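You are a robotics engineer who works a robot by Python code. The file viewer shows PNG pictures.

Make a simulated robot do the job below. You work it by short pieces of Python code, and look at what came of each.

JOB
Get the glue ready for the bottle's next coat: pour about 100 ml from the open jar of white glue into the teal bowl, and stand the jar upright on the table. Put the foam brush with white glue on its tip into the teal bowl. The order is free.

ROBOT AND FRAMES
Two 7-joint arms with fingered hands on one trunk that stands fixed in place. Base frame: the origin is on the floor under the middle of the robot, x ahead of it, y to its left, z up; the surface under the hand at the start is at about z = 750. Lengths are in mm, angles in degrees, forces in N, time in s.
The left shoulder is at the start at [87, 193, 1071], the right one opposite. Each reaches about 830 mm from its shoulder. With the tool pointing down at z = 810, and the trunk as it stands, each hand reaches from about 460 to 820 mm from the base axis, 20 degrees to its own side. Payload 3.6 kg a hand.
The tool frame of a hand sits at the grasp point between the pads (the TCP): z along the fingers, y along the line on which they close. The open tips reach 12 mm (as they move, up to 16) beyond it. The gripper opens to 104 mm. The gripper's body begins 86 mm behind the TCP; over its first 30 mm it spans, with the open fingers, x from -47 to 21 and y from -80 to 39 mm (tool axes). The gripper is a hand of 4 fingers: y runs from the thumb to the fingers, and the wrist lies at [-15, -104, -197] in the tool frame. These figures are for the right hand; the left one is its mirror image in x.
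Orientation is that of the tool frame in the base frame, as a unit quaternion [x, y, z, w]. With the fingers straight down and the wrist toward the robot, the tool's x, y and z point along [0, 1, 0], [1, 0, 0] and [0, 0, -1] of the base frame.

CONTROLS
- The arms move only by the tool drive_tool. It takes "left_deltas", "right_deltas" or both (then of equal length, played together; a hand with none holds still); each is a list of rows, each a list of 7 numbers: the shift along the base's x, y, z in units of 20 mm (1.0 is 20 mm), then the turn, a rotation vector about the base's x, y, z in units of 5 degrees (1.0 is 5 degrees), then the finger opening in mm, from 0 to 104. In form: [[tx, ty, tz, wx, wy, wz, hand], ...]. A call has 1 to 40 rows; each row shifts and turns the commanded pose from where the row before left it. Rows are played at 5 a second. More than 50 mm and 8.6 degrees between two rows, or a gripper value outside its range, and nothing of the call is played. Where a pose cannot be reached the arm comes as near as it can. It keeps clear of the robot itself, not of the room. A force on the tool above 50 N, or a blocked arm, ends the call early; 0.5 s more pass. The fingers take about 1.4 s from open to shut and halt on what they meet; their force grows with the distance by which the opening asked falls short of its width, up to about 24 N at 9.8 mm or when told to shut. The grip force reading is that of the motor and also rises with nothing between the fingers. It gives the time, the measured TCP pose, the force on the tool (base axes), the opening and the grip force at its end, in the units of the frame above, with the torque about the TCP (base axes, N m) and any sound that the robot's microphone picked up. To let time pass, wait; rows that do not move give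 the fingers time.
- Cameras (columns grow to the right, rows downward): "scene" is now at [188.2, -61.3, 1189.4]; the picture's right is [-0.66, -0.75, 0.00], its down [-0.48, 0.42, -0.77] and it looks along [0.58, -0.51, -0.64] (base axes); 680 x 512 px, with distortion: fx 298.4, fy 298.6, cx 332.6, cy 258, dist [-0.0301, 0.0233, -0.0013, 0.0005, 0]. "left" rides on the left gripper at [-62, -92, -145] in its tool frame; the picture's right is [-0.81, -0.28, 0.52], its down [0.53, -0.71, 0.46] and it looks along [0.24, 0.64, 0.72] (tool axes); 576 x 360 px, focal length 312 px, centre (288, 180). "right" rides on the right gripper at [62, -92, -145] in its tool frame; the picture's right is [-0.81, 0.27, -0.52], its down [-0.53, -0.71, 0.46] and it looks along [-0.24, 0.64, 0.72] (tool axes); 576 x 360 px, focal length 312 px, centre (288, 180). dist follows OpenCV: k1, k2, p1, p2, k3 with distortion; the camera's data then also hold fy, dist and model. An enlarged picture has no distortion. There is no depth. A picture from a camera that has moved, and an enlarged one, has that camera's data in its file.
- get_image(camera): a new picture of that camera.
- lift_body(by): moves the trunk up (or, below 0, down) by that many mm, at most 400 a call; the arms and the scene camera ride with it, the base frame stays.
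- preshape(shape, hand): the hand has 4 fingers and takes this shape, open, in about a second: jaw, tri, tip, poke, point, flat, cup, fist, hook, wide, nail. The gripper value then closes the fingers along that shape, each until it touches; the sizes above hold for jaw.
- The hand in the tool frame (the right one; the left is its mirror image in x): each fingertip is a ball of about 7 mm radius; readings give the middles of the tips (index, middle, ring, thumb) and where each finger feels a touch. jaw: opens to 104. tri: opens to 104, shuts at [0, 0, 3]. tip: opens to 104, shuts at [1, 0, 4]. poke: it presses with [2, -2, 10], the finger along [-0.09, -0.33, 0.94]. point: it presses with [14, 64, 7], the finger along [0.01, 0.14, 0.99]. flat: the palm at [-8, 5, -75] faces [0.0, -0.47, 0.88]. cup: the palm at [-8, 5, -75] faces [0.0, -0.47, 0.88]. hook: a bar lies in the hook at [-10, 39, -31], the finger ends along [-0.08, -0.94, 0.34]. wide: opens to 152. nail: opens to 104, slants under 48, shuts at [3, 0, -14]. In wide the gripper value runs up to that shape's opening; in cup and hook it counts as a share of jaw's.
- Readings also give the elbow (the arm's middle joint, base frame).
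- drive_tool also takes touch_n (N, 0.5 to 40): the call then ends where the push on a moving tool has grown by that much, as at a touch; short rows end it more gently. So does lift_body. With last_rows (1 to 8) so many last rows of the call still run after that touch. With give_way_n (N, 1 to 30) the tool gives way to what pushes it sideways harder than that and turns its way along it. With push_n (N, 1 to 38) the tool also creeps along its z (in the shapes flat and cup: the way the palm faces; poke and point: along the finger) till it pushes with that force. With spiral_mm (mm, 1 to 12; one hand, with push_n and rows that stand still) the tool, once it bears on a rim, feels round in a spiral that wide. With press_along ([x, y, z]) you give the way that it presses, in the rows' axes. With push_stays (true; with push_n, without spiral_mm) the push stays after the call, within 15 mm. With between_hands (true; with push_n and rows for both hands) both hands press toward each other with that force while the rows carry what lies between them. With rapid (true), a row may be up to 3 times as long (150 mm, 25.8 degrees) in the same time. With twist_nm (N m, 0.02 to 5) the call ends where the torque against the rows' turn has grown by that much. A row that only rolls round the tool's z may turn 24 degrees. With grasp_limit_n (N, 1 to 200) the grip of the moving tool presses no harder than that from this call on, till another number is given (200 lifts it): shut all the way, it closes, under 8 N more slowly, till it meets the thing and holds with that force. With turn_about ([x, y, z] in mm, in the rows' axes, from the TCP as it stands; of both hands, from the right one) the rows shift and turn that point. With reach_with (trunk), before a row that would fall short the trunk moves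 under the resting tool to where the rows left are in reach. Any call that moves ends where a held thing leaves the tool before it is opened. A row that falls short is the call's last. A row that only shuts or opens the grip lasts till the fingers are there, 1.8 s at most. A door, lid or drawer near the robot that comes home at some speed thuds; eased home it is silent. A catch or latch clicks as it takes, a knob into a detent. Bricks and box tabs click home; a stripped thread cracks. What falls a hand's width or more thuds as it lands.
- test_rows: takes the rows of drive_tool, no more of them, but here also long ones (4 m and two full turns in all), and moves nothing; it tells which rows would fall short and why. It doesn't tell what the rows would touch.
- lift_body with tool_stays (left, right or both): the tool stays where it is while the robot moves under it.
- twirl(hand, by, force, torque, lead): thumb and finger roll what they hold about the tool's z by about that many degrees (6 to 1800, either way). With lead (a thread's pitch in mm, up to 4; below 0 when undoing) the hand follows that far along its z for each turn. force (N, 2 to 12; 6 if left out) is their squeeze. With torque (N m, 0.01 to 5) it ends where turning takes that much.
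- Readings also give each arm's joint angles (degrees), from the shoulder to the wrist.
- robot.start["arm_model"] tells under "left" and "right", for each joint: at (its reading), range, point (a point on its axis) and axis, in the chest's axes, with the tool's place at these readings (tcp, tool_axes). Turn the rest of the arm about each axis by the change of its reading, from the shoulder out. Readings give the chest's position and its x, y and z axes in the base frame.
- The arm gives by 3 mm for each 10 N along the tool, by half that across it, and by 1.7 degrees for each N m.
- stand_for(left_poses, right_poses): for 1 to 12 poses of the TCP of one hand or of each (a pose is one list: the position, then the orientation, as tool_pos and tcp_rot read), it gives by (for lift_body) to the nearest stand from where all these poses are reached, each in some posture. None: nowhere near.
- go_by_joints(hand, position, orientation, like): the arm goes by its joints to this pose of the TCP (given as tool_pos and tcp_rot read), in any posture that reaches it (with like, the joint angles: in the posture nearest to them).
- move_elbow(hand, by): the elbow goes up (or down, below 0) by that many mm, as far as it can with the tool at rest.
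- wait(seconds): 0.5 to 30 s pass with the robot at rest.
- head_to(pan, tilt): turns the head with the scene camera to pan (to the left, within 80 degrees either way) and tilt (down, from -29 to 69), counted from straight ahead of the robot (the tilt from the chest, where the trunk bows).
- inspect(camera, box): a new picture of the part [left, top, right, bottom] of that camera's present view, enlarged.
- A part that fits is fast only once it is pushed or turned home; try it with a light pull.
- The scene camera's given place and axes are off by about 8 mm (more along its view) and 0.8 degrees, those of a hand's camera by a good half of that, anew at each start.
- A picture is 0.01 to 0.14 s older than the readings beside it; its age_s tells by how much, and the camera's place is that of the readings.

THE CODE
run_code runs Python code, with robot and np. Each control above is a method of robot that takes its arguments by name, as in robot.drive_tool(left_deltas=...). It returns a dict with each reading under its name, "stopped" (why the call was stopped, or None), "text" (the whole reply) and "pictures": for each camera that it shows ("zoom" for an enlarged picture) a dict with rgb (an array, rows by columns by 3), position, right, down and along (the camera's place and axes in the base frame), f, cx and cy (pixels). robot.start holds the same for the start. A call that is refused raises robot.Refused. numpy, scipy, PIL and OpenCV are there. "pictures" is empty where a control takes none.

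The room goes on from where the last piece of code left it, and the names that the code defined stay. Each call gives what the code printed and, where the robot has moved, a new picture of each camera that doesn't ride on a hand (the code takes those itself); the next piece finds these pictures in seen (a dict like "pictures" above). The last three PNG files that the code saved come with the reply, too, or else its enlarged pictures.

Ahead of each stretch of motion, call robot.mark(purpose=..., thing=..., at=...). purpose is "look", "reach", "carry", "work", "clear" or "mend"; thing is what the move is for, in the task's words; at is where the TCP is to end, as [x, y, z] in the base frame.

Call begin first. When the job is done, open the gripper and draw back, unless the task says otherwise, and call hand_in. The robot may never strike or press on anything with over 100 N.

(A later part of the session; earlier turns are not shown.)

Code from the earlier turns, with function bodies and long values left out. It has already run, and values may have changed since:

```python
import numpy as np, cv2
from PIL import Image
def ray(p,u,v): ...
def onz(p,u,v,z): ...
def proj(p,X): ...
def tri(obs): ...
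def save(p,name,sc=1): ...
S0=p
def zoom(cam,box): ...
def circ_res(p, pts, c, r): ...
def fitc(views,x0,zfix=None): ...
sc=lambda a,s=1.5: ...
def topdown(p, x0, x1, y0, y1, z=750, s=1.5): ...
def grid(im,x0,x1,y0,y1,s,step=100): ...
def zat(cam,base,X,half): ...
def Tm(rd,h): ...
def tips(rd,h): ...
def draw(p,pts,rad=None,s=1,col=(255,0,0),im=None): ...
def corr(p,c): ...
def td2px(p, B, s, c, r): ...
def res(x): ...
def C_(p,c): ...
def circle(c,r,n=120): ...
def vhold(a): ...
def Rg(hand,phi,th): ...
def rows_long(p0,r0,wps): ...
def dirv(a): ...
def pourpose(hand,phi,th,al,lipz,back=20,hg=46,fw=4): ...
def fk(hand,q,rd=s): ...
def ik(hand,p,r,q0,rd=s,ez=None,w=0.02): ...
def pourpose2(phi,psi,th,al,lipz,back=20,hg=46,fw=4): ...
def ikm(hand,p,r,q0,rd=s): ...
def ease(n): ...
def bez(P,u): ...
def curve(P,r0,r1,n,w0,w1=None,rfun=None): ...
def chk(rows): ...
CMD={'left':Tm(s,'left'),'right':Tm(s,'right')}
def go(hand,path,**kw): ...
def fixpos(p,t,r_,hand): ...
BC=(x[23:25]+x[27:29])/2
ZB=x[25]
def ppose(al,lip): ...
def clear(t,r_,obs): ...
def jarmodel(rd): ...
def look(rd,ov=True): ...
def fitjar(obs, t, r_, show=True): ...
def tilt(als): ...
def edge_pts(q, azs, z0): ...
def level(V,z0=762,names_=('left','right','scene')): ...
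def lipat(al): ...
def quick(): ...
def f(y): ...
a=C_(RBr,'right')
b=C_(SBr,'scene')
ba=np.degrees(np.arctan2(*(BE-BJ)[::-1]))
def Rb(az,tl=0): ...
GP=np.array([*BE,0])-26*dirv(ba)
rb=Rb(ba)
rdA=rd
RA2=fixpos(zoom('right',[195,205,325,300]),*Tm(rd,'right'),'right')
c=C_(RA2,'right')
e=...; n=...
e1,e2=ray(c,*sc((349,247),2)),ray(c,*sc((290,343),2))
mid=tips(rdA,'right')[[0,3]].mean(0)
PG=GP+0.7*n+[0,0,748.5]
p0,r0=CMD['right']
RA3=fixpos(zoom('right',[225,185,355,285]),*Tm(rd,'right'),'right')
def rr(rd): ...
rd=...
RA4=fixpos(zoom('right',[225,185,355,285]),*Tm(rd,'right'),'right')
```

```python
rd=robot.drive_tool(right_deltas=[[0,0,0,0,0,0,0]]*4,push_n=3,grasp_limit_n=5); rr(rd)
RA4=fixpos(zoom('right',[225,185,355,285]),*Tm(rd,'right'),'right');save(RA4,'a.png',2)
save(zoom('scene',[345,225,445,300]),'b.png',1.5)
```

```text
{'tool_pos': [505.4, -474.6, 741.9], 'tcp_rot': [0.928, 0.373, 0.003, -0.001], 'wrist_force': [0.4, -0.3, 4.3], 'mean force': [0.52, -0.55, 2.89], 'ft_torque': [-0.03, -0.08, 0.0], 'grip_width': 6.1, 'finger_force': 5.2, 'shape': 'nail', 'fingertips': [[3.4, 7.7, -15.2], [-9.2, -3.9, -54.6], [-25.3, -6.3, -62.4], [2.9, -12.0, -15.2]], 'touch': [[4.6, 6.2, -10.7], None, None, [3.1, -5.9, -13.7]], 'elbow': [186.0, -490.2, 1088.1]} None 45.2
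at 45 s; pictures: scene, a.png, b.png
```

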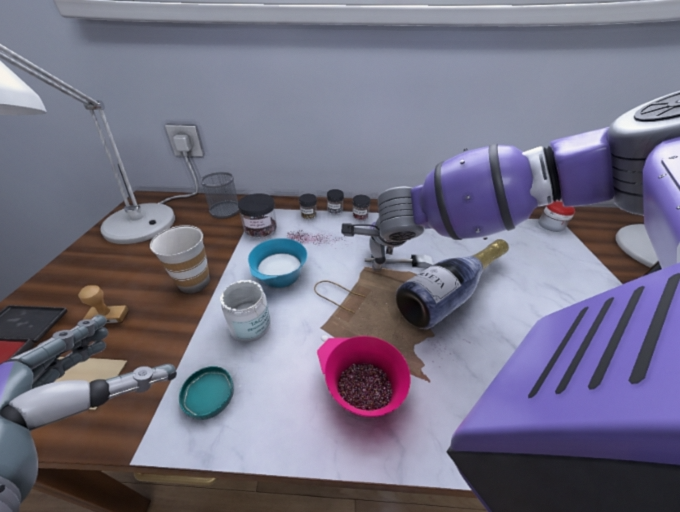

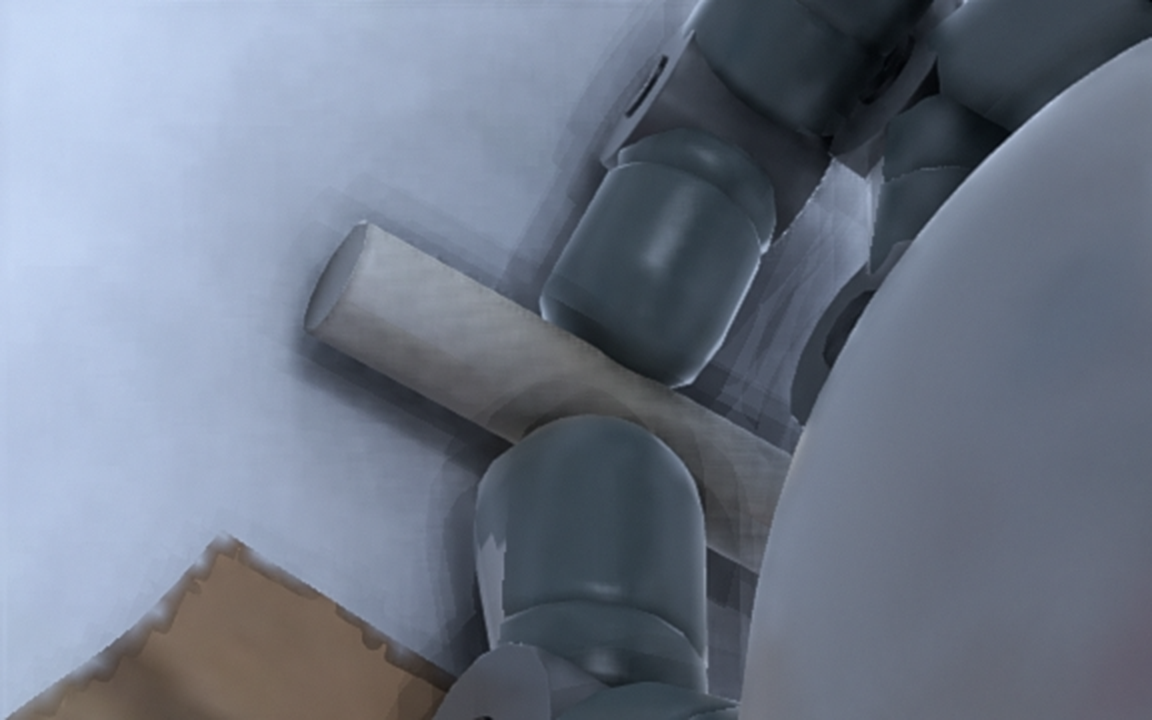

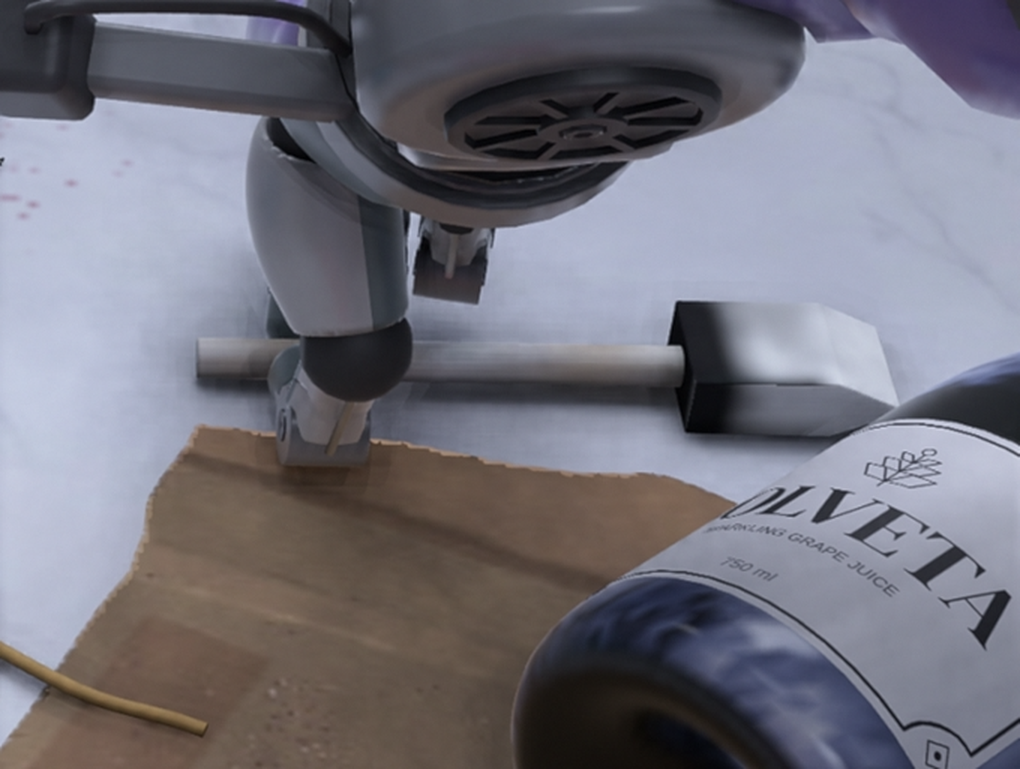

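```python
rdP=rd
CMD['right']=(Tm(rd,'right')[0],rb)
p0=CMD['right'][0]
robot.mark(purpose='carry',thing='foam brush',at=[float(BC[0]+52),float(BC[1]+50),803.])
rd=go('right',[(p0+[0,0,d],rb,0) for d in (5,13,21,29,37,45,53,61,68)]); rr(rd); rdH=rd
RH=fixpos(zoom('right',[225,185,465,360]),*Tm(rd,'right'),'right');save(RH,'a.png',2)
SH=zoom('scene',[360,205,470,290]);save(SH,'b.png',1.5)
```

```text
t 47.5 stop None pos [ 505.3 -473.5  809.8] err [-0.1  1.1 -0.1] [ 0.2 -0.3  0.4] F [-0.2, 0.1, -0.9] T [-0.01, -0.03, -0.01] w 5.2 5.4 q [-21.3, 99.6, 40.0, 107.2, 51.8, -64.7, 85.2] elbow [157.2, -498.1, 1089.6]
{'tool_pos': [505.3, -473.5, 809.8], 'tcp_rot': [0.928, 0.373, 0.003, -0.001], 'wrist_force': [-0.2, 0.1, -0.9], 'ft_torque': [-0.01, -0.03, -0.01], 'grip_width': 5.2, 'finger_force': 5.4, 'shape': 'nail', 'fingertips': [[4.5, 8.6, -13.3], [-9.0, -3.1, -57.2], [-26.7, -5.3, -63.9], [2.4, -11.0, -15.9]], 'touch': [[1.7, 3.0, -10.9], None, None, [2.8, -5.9, -12.3]], 'elbow': [157.2, -498.1, 1089.6]} None 47.5
at 47 s; pictures: scene, a.png, b.png
```

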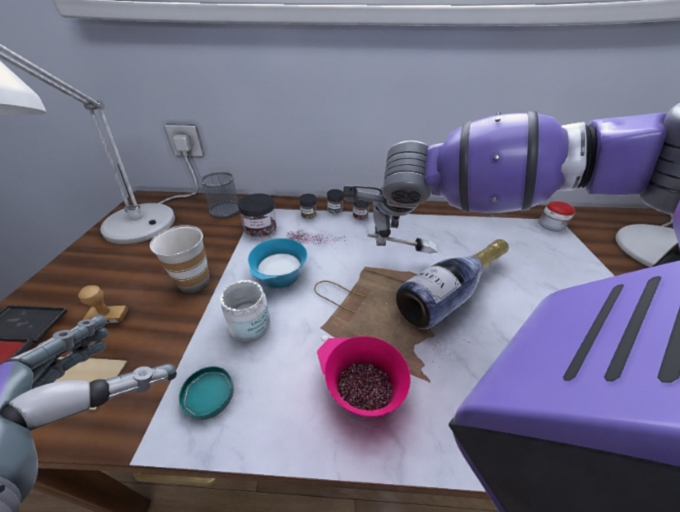

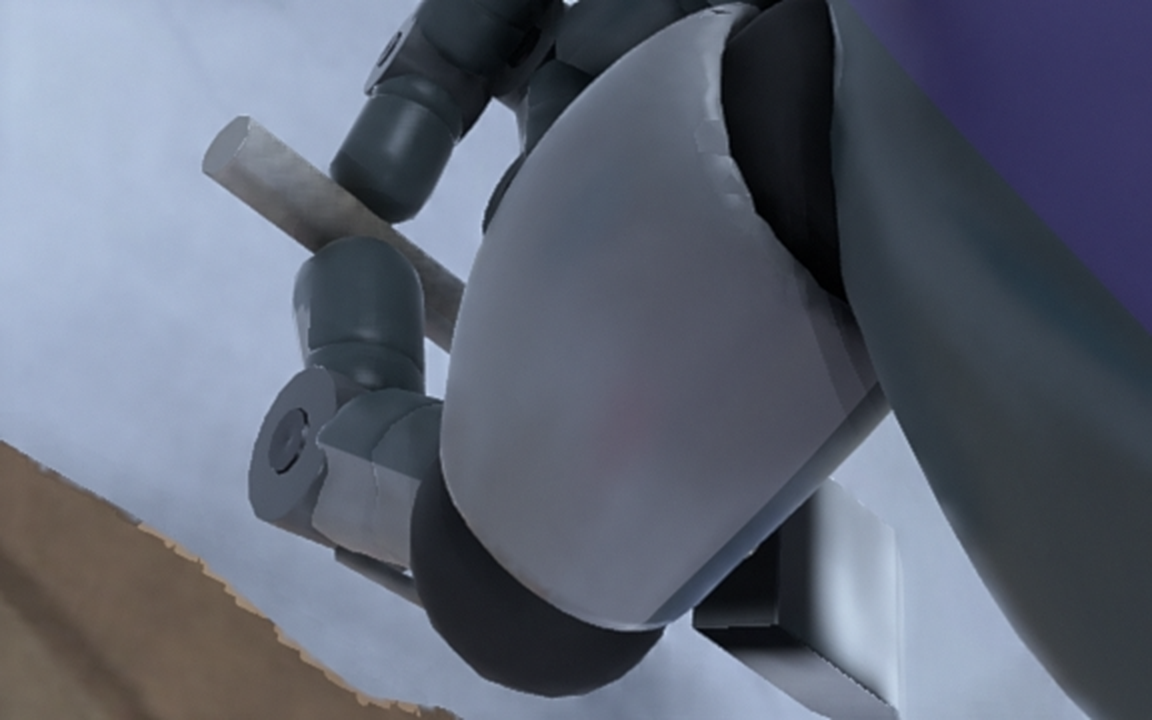

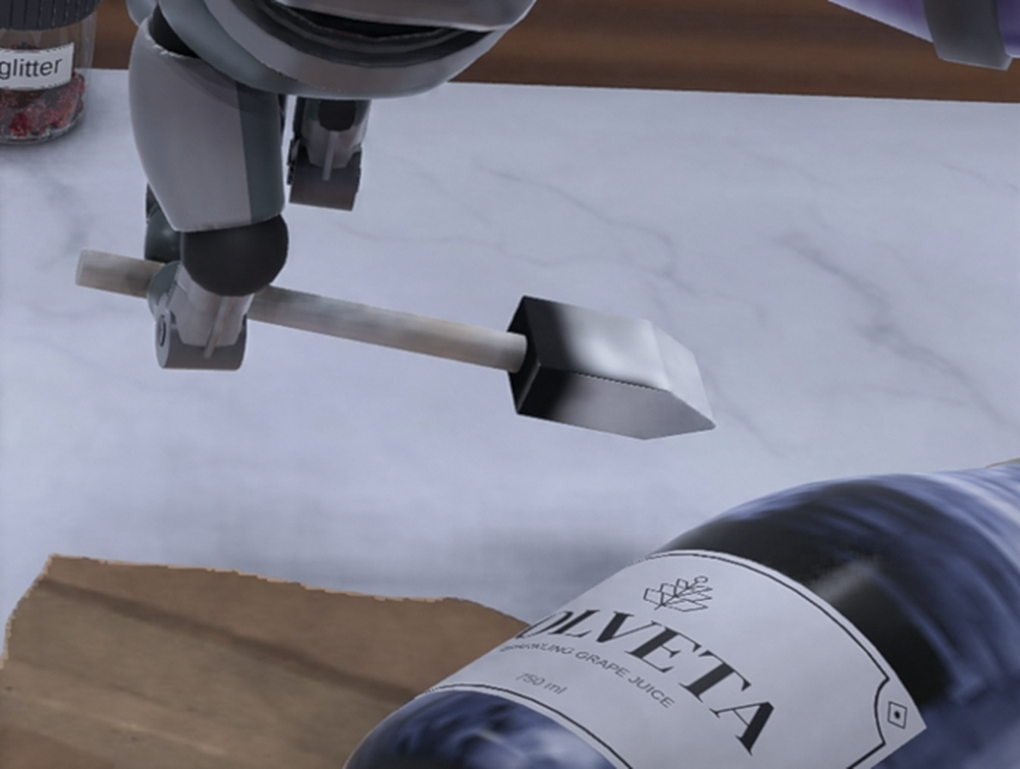

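```python
cH=C_(RH,'right');sH=C_(SH,'scene');tH,rH=Tm(rdH,'right')
pp={}
for nme,pa,pb in (('end',(225,146),(79,267)),('TL',(778,625),(540,366)),('BL',(693,627),(517,413)),('bevL',(897,706),(670,391)),('bevR',(895,533),(652,322))):
    X,e=tri([(cH,*sc(pa,2)),(sH,*sc(pb))]); pp[nme]=rH.inv().apply(X-tH); print(nme,X,pp[nme],np.round(e,1))
SH2=zoom('scene',[360,205,470,290]);save(SH2,'b.png',1.5)
```

```text
end [ 520.6 -454.9  824.8] [ 24.   -2.9 -14.8] [0.4 0.4]
TL [ 434.5 -517.3  814.8] [-81.4 -17.3  -5.5] [0.1 0.1]
BL [ 436.4 -515.5  800.8] [-78.8 -17.3   8.5] [0. 0.]
bevL [ 413.1 -539.   809.2] [-111.9  -16.5   -0.1] [0.2 0.2]
bevR [ 431.4 -558.8  808.6] [-112.4   10.4    0.5] [0.1 0.1]
at 47 s; pictures: b.png
```

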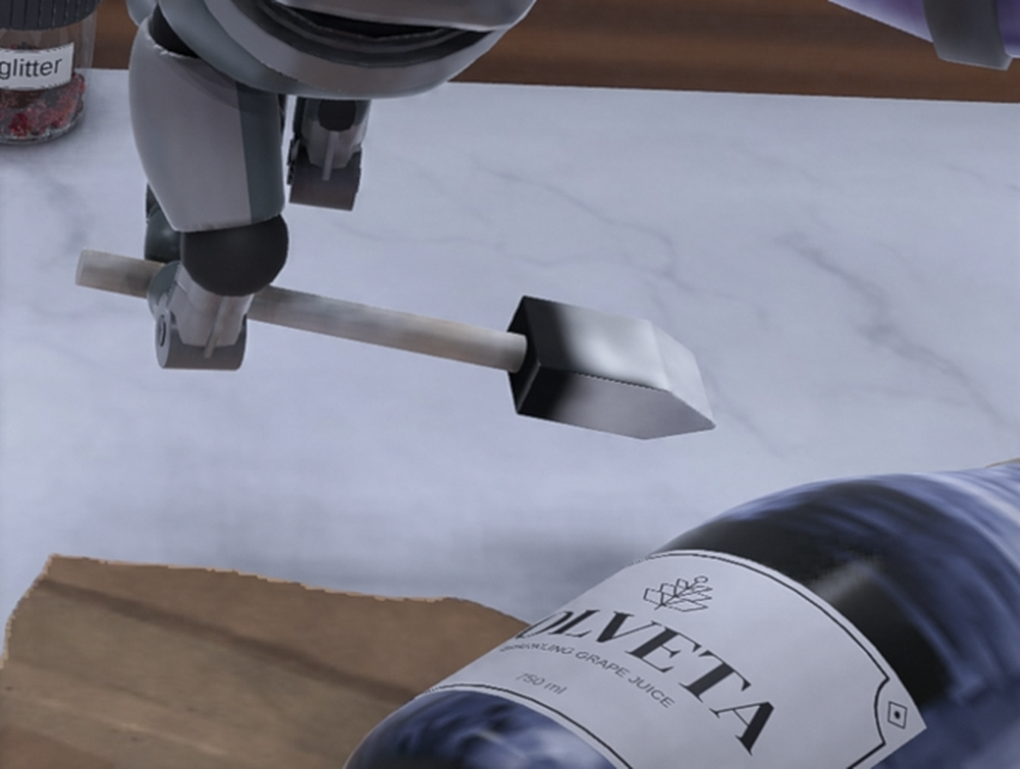

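```python
endT=np.array([24,-2.9,-14.8]); tipT=np.array([-125.2,-3.6,8.6]); DR=9.0
def bpose(tip,beta,az=None):
    r_=Rb(ba if az is None else az,beta-DR); return np.array(tip)-r_.apply(tipT),r_
BC3=np.array([*BC,0])
tO,rO=bpose(BC3-26*dirv(ba)+[0,0,820],31)
p0,r0=CMD['right']
path=curve([p0,p0+[10,15,70],tO+[-35,-55,45],tO],r0,rO,18,0)
for t,r_,_ in path[::2]: print(t,t+r_.apply(tipT),np.linalg.norm((t+r_.apply(tipT))[:2]-BC).round())
print(chk(rows_long(p0,r0,path)),tO,robot.test_rows(right_deltas=rows_long(p0,r0,path))['text'])
rd=go('right',path+[path[-1]]); rr(rd); rdO=rd
def bm(rd):
    t,r_=Tm(rd,'right'); return t+r_.apply(np.array([endT+(tipT-endT)*u for u in np.linspace(0,1,16)]))
def look2(rd):
    o=[]
    for cn,box,nm,s_ in (('left',[350,170,500,345],'a',2),('right',[225,170,500,360],'b',2),('scene',[215,185,345,300],'c',1.5)):
        q=zoom(cn,box)
        if cn!='scene': fixpos(q,*Tm(rd,cn),cn)
        q=C_(q,cn); im=draw(q,bm(rd),s=s_); im=draw(q,circle([*BC,ZB],59.1,60),s=s_,im=im,col=(255,255,0)); Image.fromarray(im).save(nm+'.png'); o.append(q)
    return o
W=look2(rd)
```

```text
[ 506.4 -473.2  815.1] [ 413.  -556.5  805.3] 331.0
[ 512.2 -464.8  831.2] [ 419.1 -547.9  817.5] 320.0
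[ 526.4 -444.9  851.1] [ 433.8 -527.5  832. ] 295.0
[ 550.  -411.7  870.6] [ 458.3 -493.5  845.1] 253.0
[ 580.6 -368.6  885.5] [ 490.  -449.3  853.2] 199.0
[ 612.8 -323.1  893.1] [ 523.6 -402.4  854.1] 141.0
[ 640.7 -283.   892.8] [ 553.1 -360.8  847.7] 90.0
[ 660.6 -253.9  886.4] [ 574.5 -330.3  836.2] 53.0
[ 671.7 -237.1  878.1] [ 586.9 -312.4  824.3] 32.0
(18, np.float64(28.6), np.float64(1.6)) [ 674.5 -232.7  874.9] every row is in reach
right fingertips at the last pose, as now bent (base frame): [[679.0, -239.0, 889.0], [651.0, -251.0, 924.0], [636.0, -262.0, 924.0], [664.0, -227.0, 890.0]]
t 51.4 stop None pos [ 674.9 -232.8  874.7] err [ 0.4 -0.1 -0.2] [-0.   0.  -0.1] F [-0.3, 0.0, -0.6] T [0.02, -0.01, -0.03] w 4.7 5.3 q [-34.7, 137.8, 55.2, 93.5, 59.5, -57.7, 119.2] elbow [322.9, -383.4, 1146.0]
{'tool_pos': [674.9, -232.8, 874.7], 'tcp_rot': [0.912, 0.362, 0.177, -0.07], 'wrist_force': [-0.3, 0.0, -0.6], 'ft_torque': [0.02, -0.01, -0.03], 'grip_width': 4.7, 'finger_force': 5.3, 'shape': 'nail', 'fingertips': [[4.5, 8.6, -13.3], [-9.0, -3.1, -57.2], [-26.7, -5.3, -63.9], [3.5, -11.2, -16.7]], 'touch': [[2.7, 2.9, -11.5], None, None, [2.9, -6.8, -13.2]], 'elbow': [322.9, -383.4, 1146.0]} None 51.4
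at 51 s; pictures: scene, a.png, b.png, c.png
```

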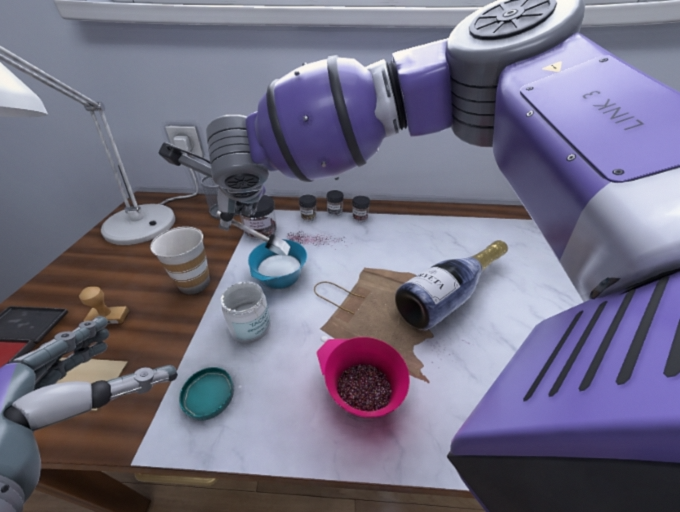

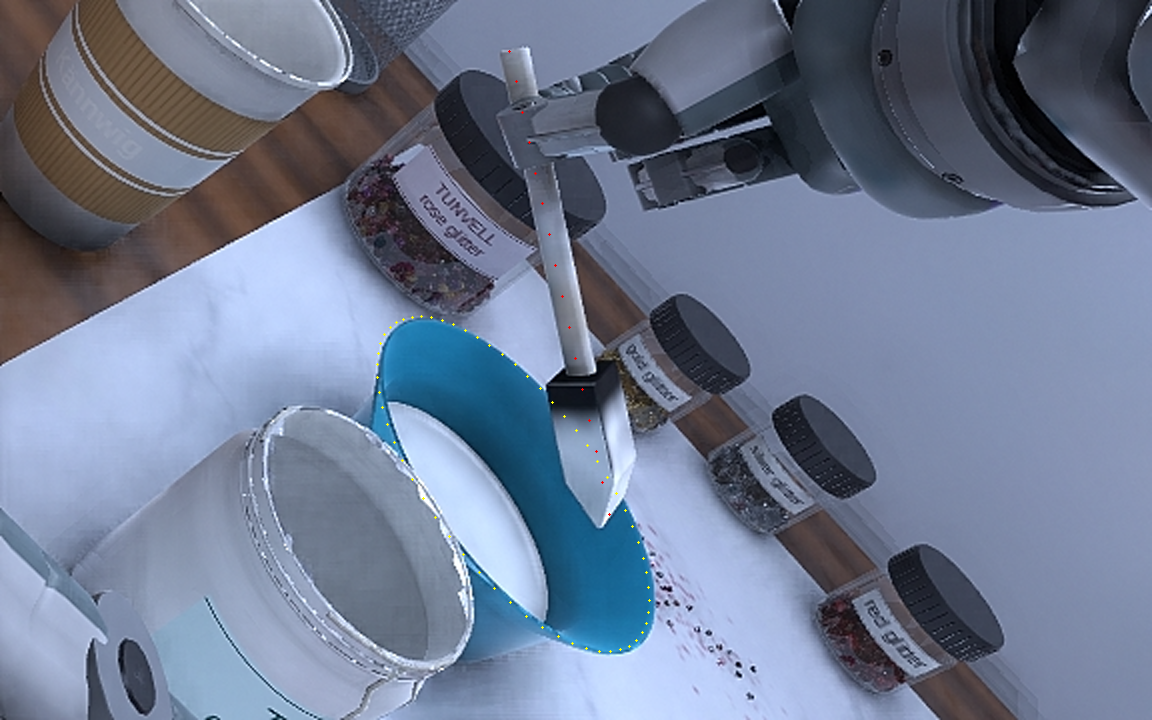

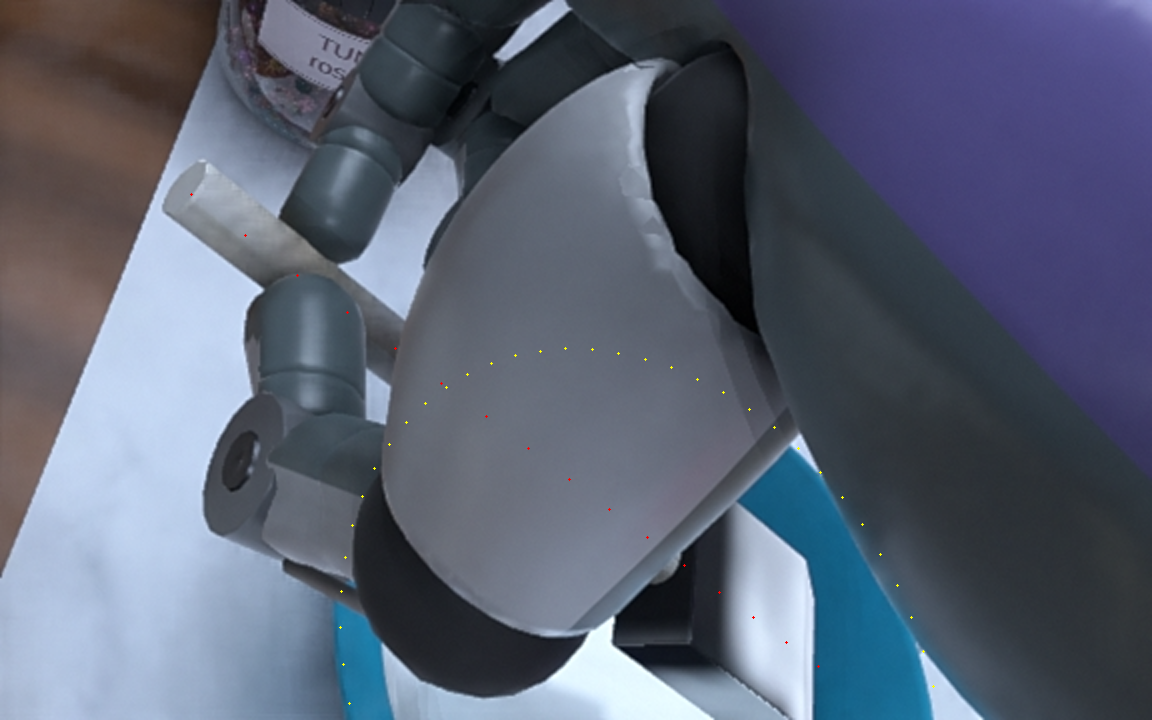

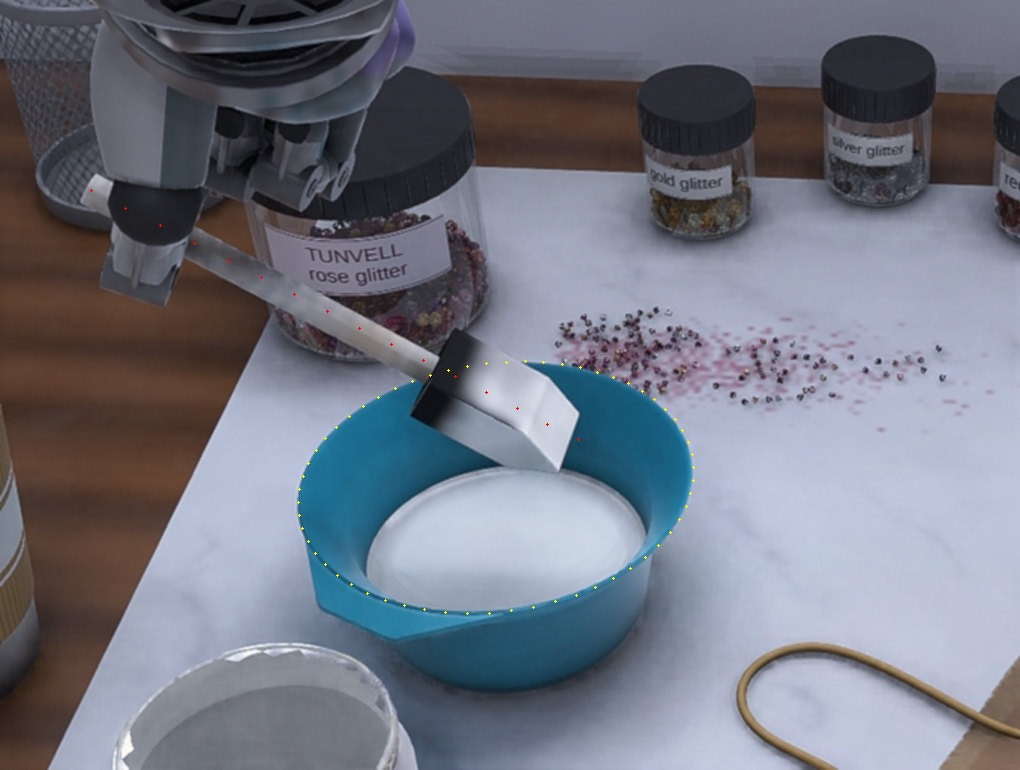

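```python
Xn,e=tri([(W[0],*sc((600,527),2)),(W[2],*sc((558,471)))]);tO_,rO_=Tm(rdO,'right');print(Xn,e,rO_.inv().apply(Xn-tO_))
Xe,e=tri([(W[0],*sc((514,48),2)),(W[2],*sc((88,188)))]);print(Xe,e,rO_.inv().apply(Xe-tO_))
tF,rF=bpose(BC3-35*dirv(ba)+[0,0,754.8],29.7)
tU=tF+[0,0,5]+1.5*dirv(ba)
p0,r0=CMD['right']
robot.mark(purpose='carry',thing='foam brush',at=[float(v) for v in tF])
rd=go('right',curve([p0,p0+[0,0,-35],tU],r0,rF,9,0))
rd=go('right',curve([tU,tF],rF,rF,3,0),touch_n=2.0); rr(rd)
W=look2(rd)
```

```text
[ 578.1 -292.5  823.8] [np.float64(0.10136661777559801), np.float64(0.10136661777552752)] [-122.3  -23.     5.5]
[ 682.8 -217.9  899.8] [np.float64(0.10309138424556), np.float64(0.10309138424548538)] [ 24.2  -5.4 -17.3]
t 53.5 stop None pos [ 670.6 -237.7  811.6] err [ 0.6 -0.7 -0.5] [ 0.1 -0.2 -0.1] F [0.3, 0.2, -0.7] T [-0.01, -0.01, 0.02] w 4.7 5.2 q [-41.2, 138.9, 52.7, 92.1, 52.6, -54.2, 125.0] elbow [333.3, -377.4, 1120.0]
t 54.4 stop None pos [ 668.9 -238.4  808.3] err [ 0.  -0.4  1.2] [ 0.  -0.2  0. ] F [0.0, 0.8, 0.8] T [-0.02, 0.05, 0.03] w 4.8 5.2 q [-41.7, 138.8, 52.6, 92.0, 51.9, -53.9, 125.5] elbow [332.8, -381.3, 1115.9]
{'tool_pos': [668.9, -238.4, 808.3], 'tcp_rot': [0.914, 0.364, 0.169, -0.066], 'wrist_force': [0.0, 0.8, 0.8], 'ft_torque': [-0.02, 0.05, 0.03], 'grip_width': 4.8, 'finger_force': 5.2, 'shape': 'nail', 'fingertips': [[4.5, 8.6, -13.3], [-9.0, -3.1, -57.2], [-26.7, -5.3, -63.9], [3.5, -11.2, -16.7]], 'touch': [[2.6, 2.2, -11.0], None, None, [2.2, -5.7, -13.7]], 'elbow': [332.8, -381.3, 1115.9]} None 54.4
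at 55 s; pictures: scene, a.png, b.png, c.png
```

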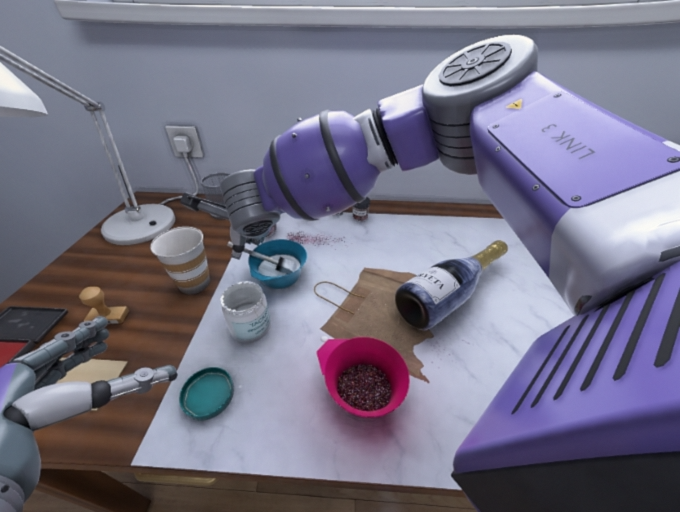

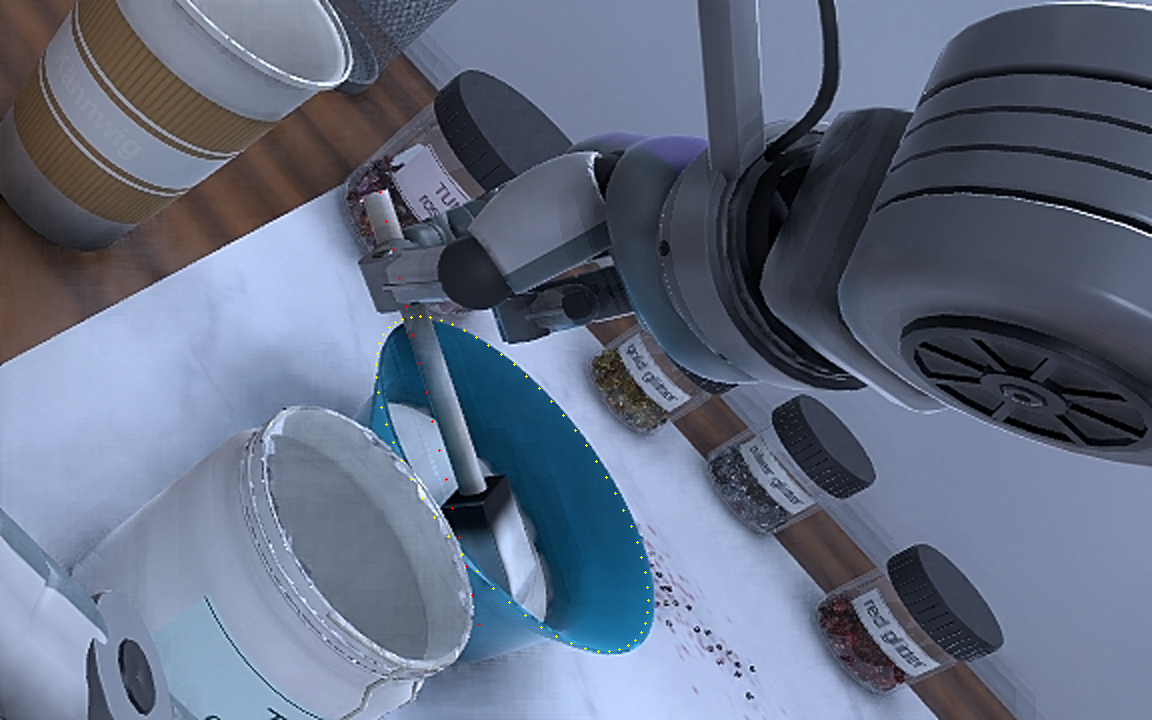

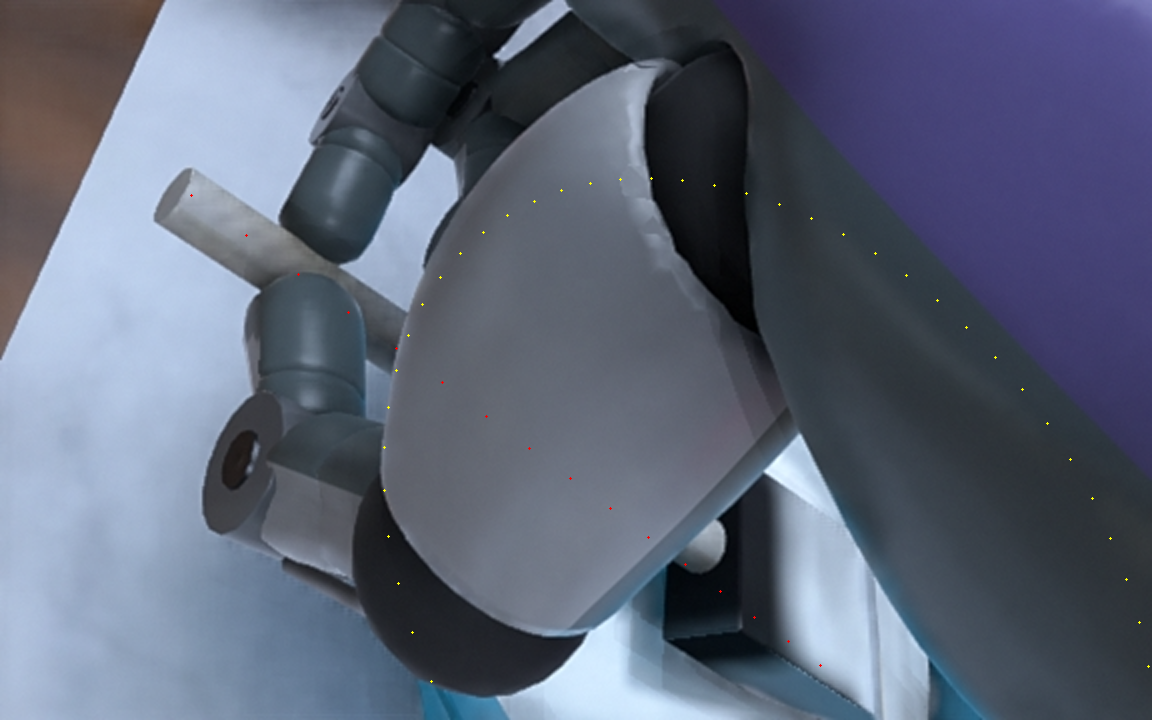

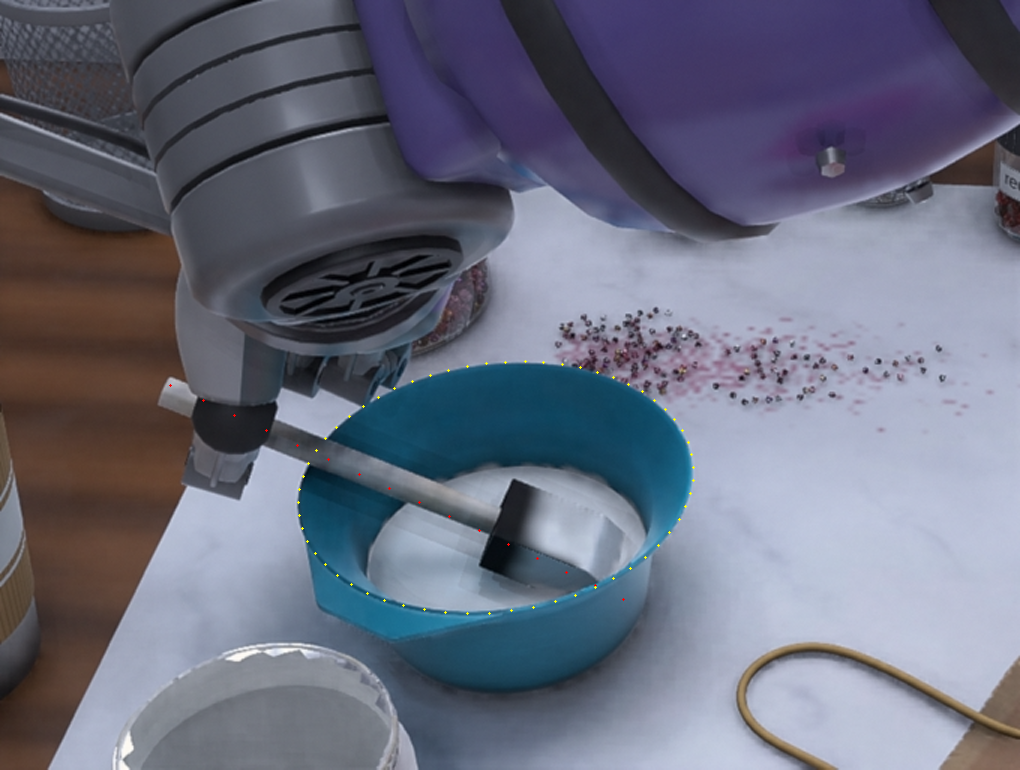

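```python
Xe,e=tri([(W[0],*sc((376,194),2)),(W[2],*sc((164,391))),(W[1],*sc((173,195),2))]);print(Xe,e)
Xj,e=tri([(W[0],*sc((473,490),2)),(W[2],*sc((495,521))),(W[1],*sc((708,545),2))]);print(Xj,e)
d=(Xj-Xe)/np.linalg.norm(Xj-Xe);print('beta',np.degrees(np.arcsin(-d[2])))
ring=circle([*BC,ZB],59,720); dist=np.linalg.norm(np.cross(ring-Xe,d),axis=1); i=dist.argmin(); print('gap',dist[i]-4.4,'from end',(ring[i]-Xe)@d)
tp=Xe+148.5*d; print('tip',tp,np.linalg.norm(tp[:2]-BC))
q=fixpos(zoom('left',[385,210,450,300]),*Tm(rd,'left'),'left');save(q,'a.png',2)
save(zoom('scene',[230,235,315,295]),'b.png',1.5)
```

```text
[ 679.9 -222.9  829.4] [np.float64(1.200487930721987), np.float64(0.6367869053964486), np.float64(0.9189026857962984)]
[ 609.5 -287.9  787.2] [np.float64(0.48793084442389795), np.float64(0.908891513399204), np.float64(0.7086433254010162)]
beta 23.770400722906146
gap 4.131007703194186 from end 45.842135047021635
tip [ 580.1 -315.1  769.5] 38.40524387987238
at 55 s; pictures: a.png, b.png
```

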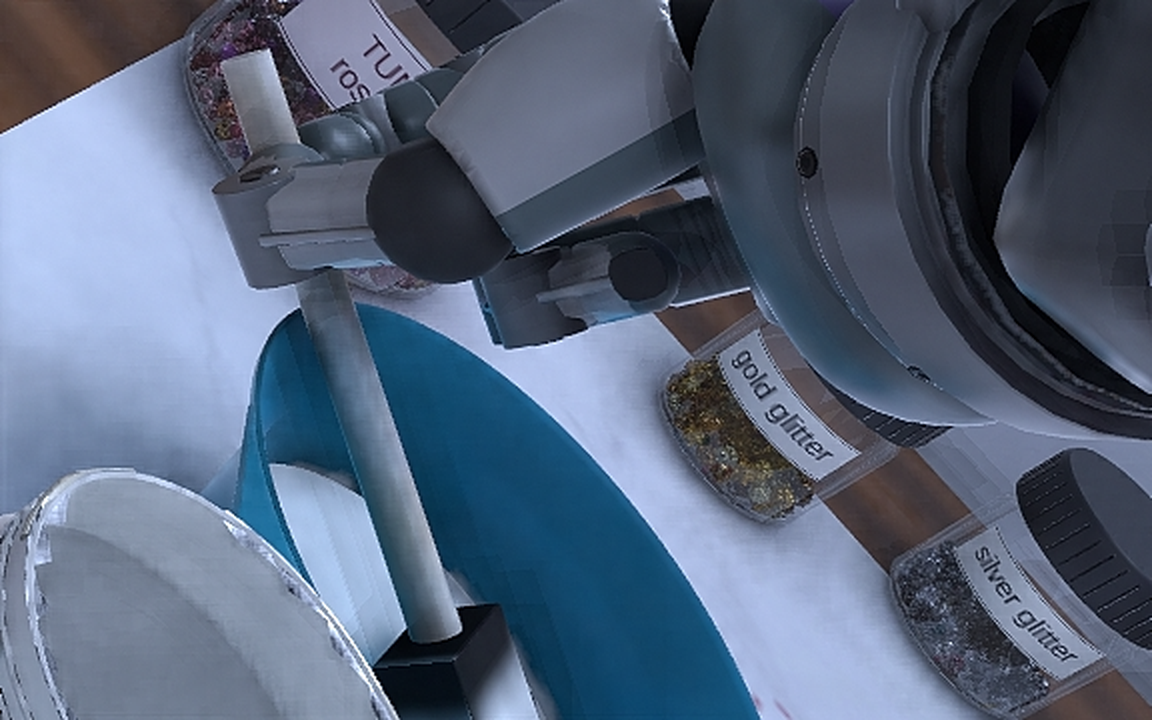

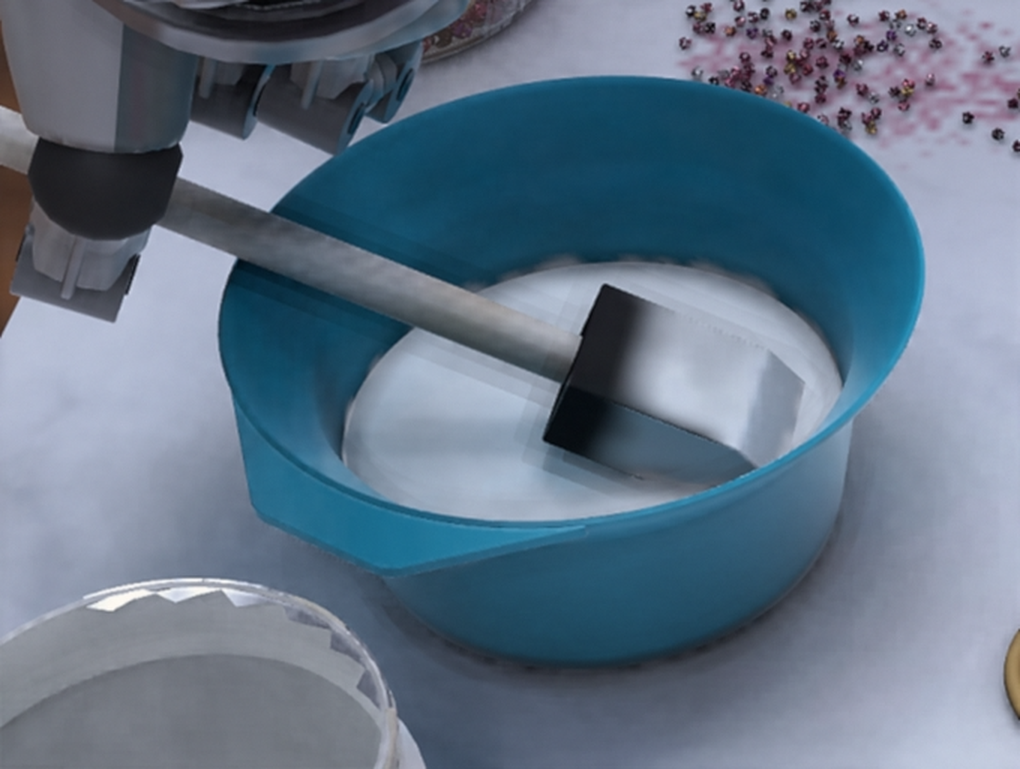

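```python
sq=C_(zoom('scene',[230,235,315,295]),'scene')
print(tri([(C_(q,'left'),*sc((505,348),2)),(sq,*sc((338,152)))]))
p0=CMD['right'][0]; pR=p0+[0,0,-3.3]+0.7*dirv(ba)
rd=go('right',[((p0+pR)/2,rF,0),(pR,rF,0),(pR,rF,0)],touch_n=2.0)
pR=CMD['right'][0]; CMD['right']=(pR,rF)
robot.mark(purpose='clear',thing='foam brush',at=[560.,-400.,980.])
rd=go('right',[(pR,rF,12),(pR,rF,20),(pR,rF,20)]); rr(rd)
q=fixpos(zoom('left',[370,210,470,335]),*Tm(rd,'left'),'left');save(q,'a.png',2)
save(zoom('scene',[220,230,315,295]),'b.png',1.5)
save(zoom('right',[225,170,500,360]),'c.png',2)
```

```text
(array([ 625.1, -259.3,  836.7]), [np.float64(0.213951508068376), np.float64(0.2139515080683559)])
t 55.7 stop stopped in row 3 (right hand): the force on the tool changed by as much as was asked; the commanded pose now lies on the row's line, as far along as the tool got pos [ 671.3 -237.4  804.8] err [1.9 0.2 1. ] [ 0.1 -0.2  0. ] F [0.1, -0.7, 2.3] T [-0.01, 0.0, 0.02] w 5.1 5.4 q [-41.9, 139.1, 52.6, 91.8, 51.9, -53.8, 125.6] elbow [334.9, -379.9, 1117.2]
t 57.3 stop None pos [ 671.4 -237.4  804.4] err [ 0.1  0.  -0.4] [ 0.1 -0.2  0. ] F [0.4, 0.3, 0.2] T [0.0, 0.0, 0.02] w 20.2 0.0 q [-42.0, 139.1, 52.6, 91.8, 51.9, -53.8, 125.7] elbow [334.9, -379.9, 1117.2]
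{'tool_pos': [671.4, -237.4, 804.4], 'tcp_rot': [0.914, 0.364, 0.169, -0.067], 'wrist_force': [0.4, 0.3, 0.2], 'mean force': [0.12, 0.03, 0.57], 'ft_torque': [0.0, 0.0, 0.02], 'grip_width': 20.2, 'finger_force': 0.0, 'shape': 'nail', 'fingertips': [[3.8, 16.2, -13.7], [-8.9, -3.8, -47.9], [-25.0, -7.2, -55.7], [2.1, -17.4, -15.5]], 'elbow': [334.9, -379.9, 1117.2]} None 57.3
at 57 s; pictures: scene, a.png, b.png, c.png
```

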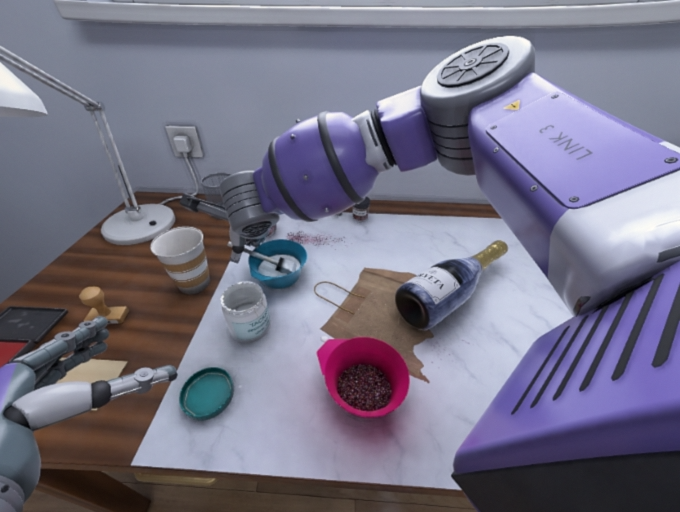

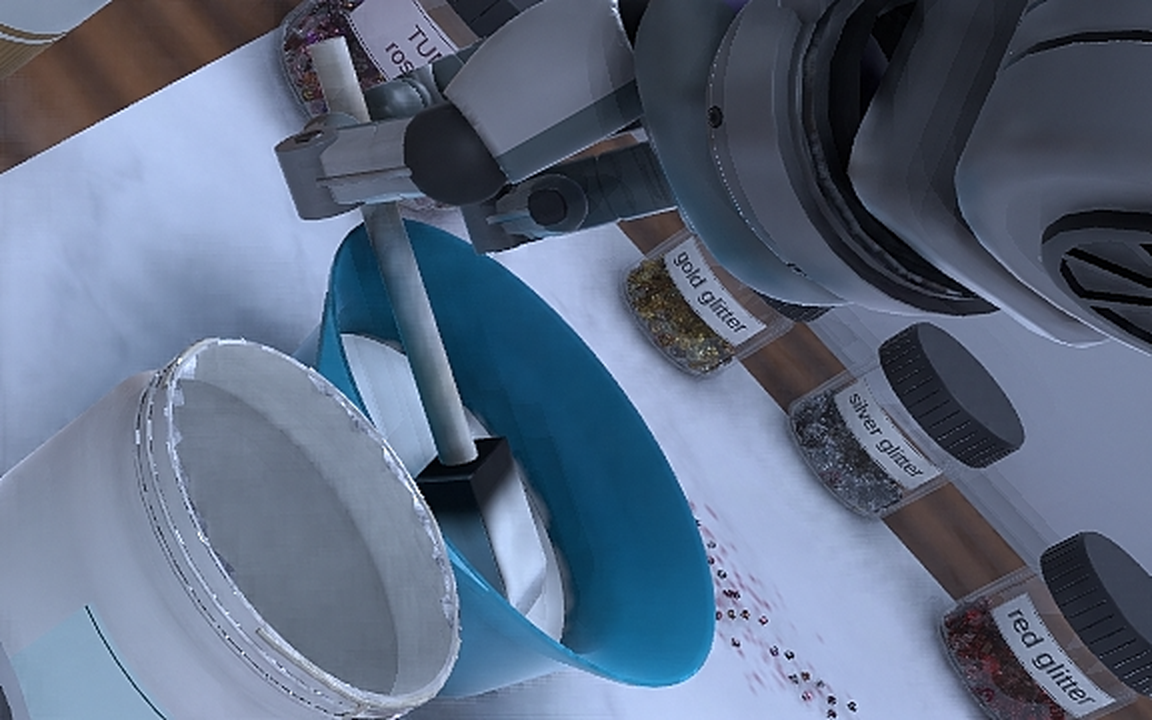

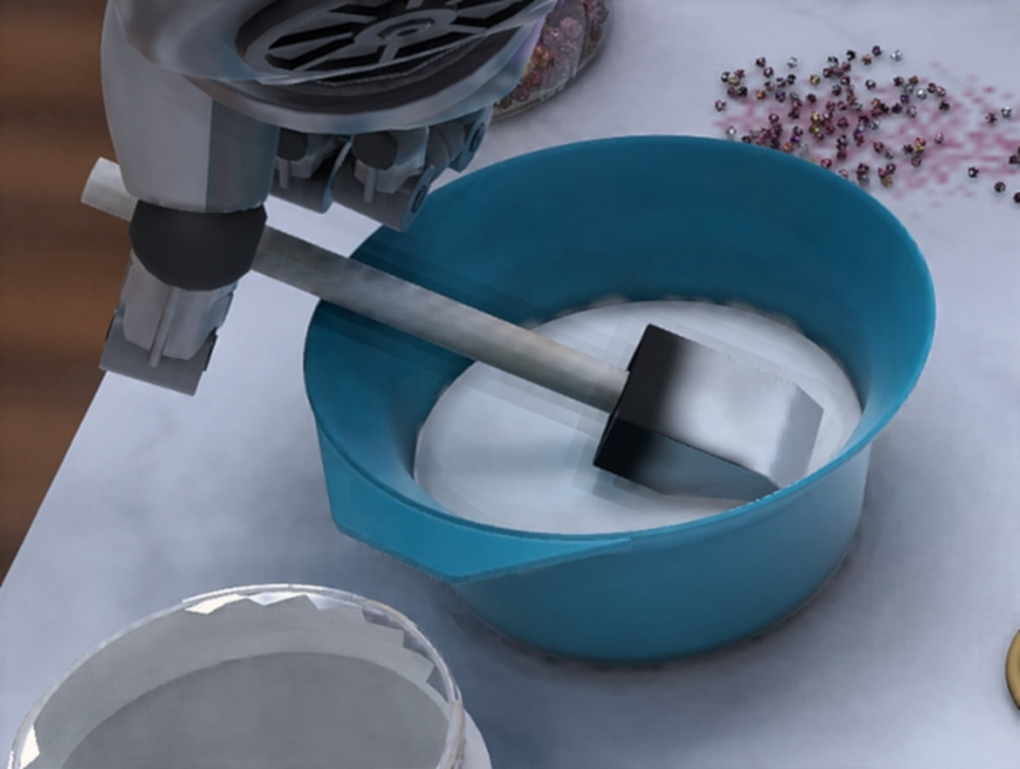

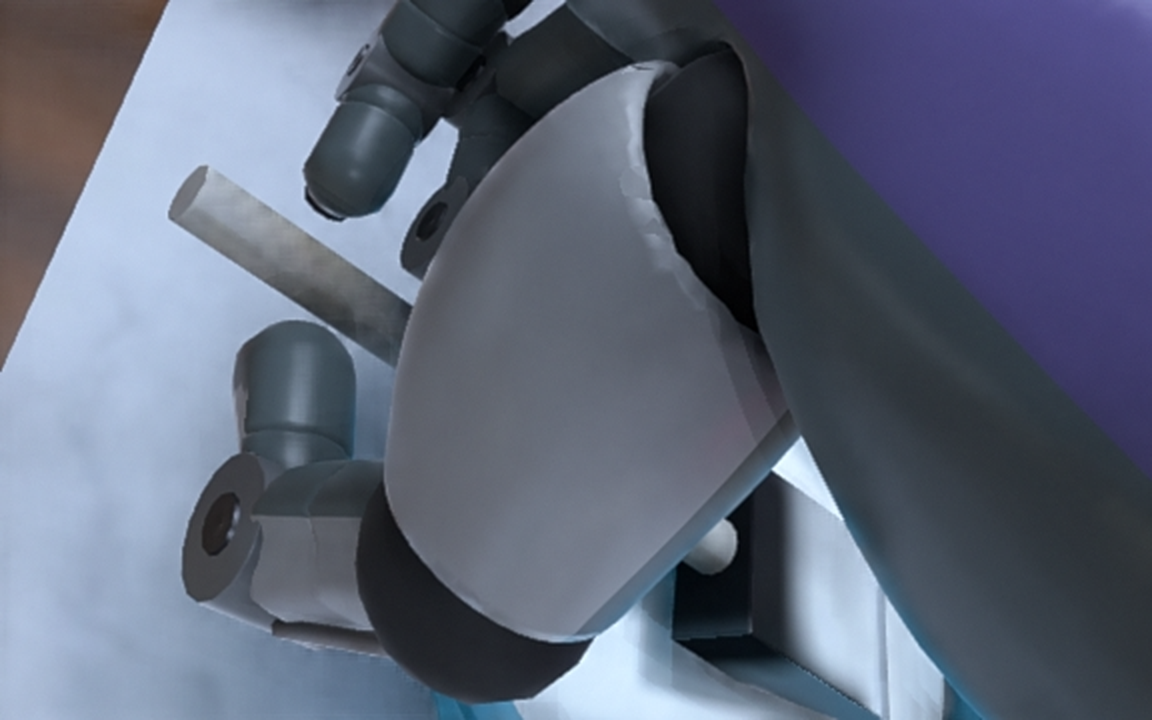

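```python
p0=CMD['right'][0]; up=-rF.apply([0,0,1]); PE=np.array([530.,-420,980])
robot.mark(purpose='clear',thing='foam brush',at=[float(v) for v in PE])
path=curve([p0,p0+70*up,p0+130*up+[0,0,10],PE],rF,Rb(ba,10),15,20,rfun=lambda u:np.clip((u-.25)/.75,0,1))
path=[(t,r_,float(np.interp(i,[0,4,13],[20,20,104]))) for i,(t,r_,_) in enumerate(path)]
print(chk(rows_long(p0,rF,path)))
rd=go('right',path)
E1=zoom('scene',[200,220,340,360])
rd=robot.wait(seconds=2)
E2=zoom('scene',[200,220,340,360]);save(E2,'a.png',1.5)
print('change',np.abs(cv2.GaussianBlur(E1['rgb'],(7,7),0).astype(int)-cv2.GaussianBlur(E2['rgb'],(7,7),0)).max())
S9=robot.get_image(camera='scene')['pictures']['scene']
Image.fromarray(np.hstack([S0['rgb'][170:470,0:600],S9['rgb'][170:470,0:600]])).save('b.png')
save(zoom('left',[330,200,480,345]),'c.png',2)
```

```text
(15, np.float64(29.9), np.float64(1.3))
t 60.8 stop None pos [ 527.8 -419.7  980.2] err [-2.2  0.3  0.2] [ 0.1 -0.3  0.2] F [-0.3, -0.7, -0.3] T [-0.01, 0.01, -0.01] w 94.5 0.0 q [-2.3, 102.9, 47.7, 109.6, 69.4, -78.2, 80.6] elbow [156.2, -492.1, 1132.3]
change 21
at 66 s; pictures: scene, a.png, b.png, c.png
```

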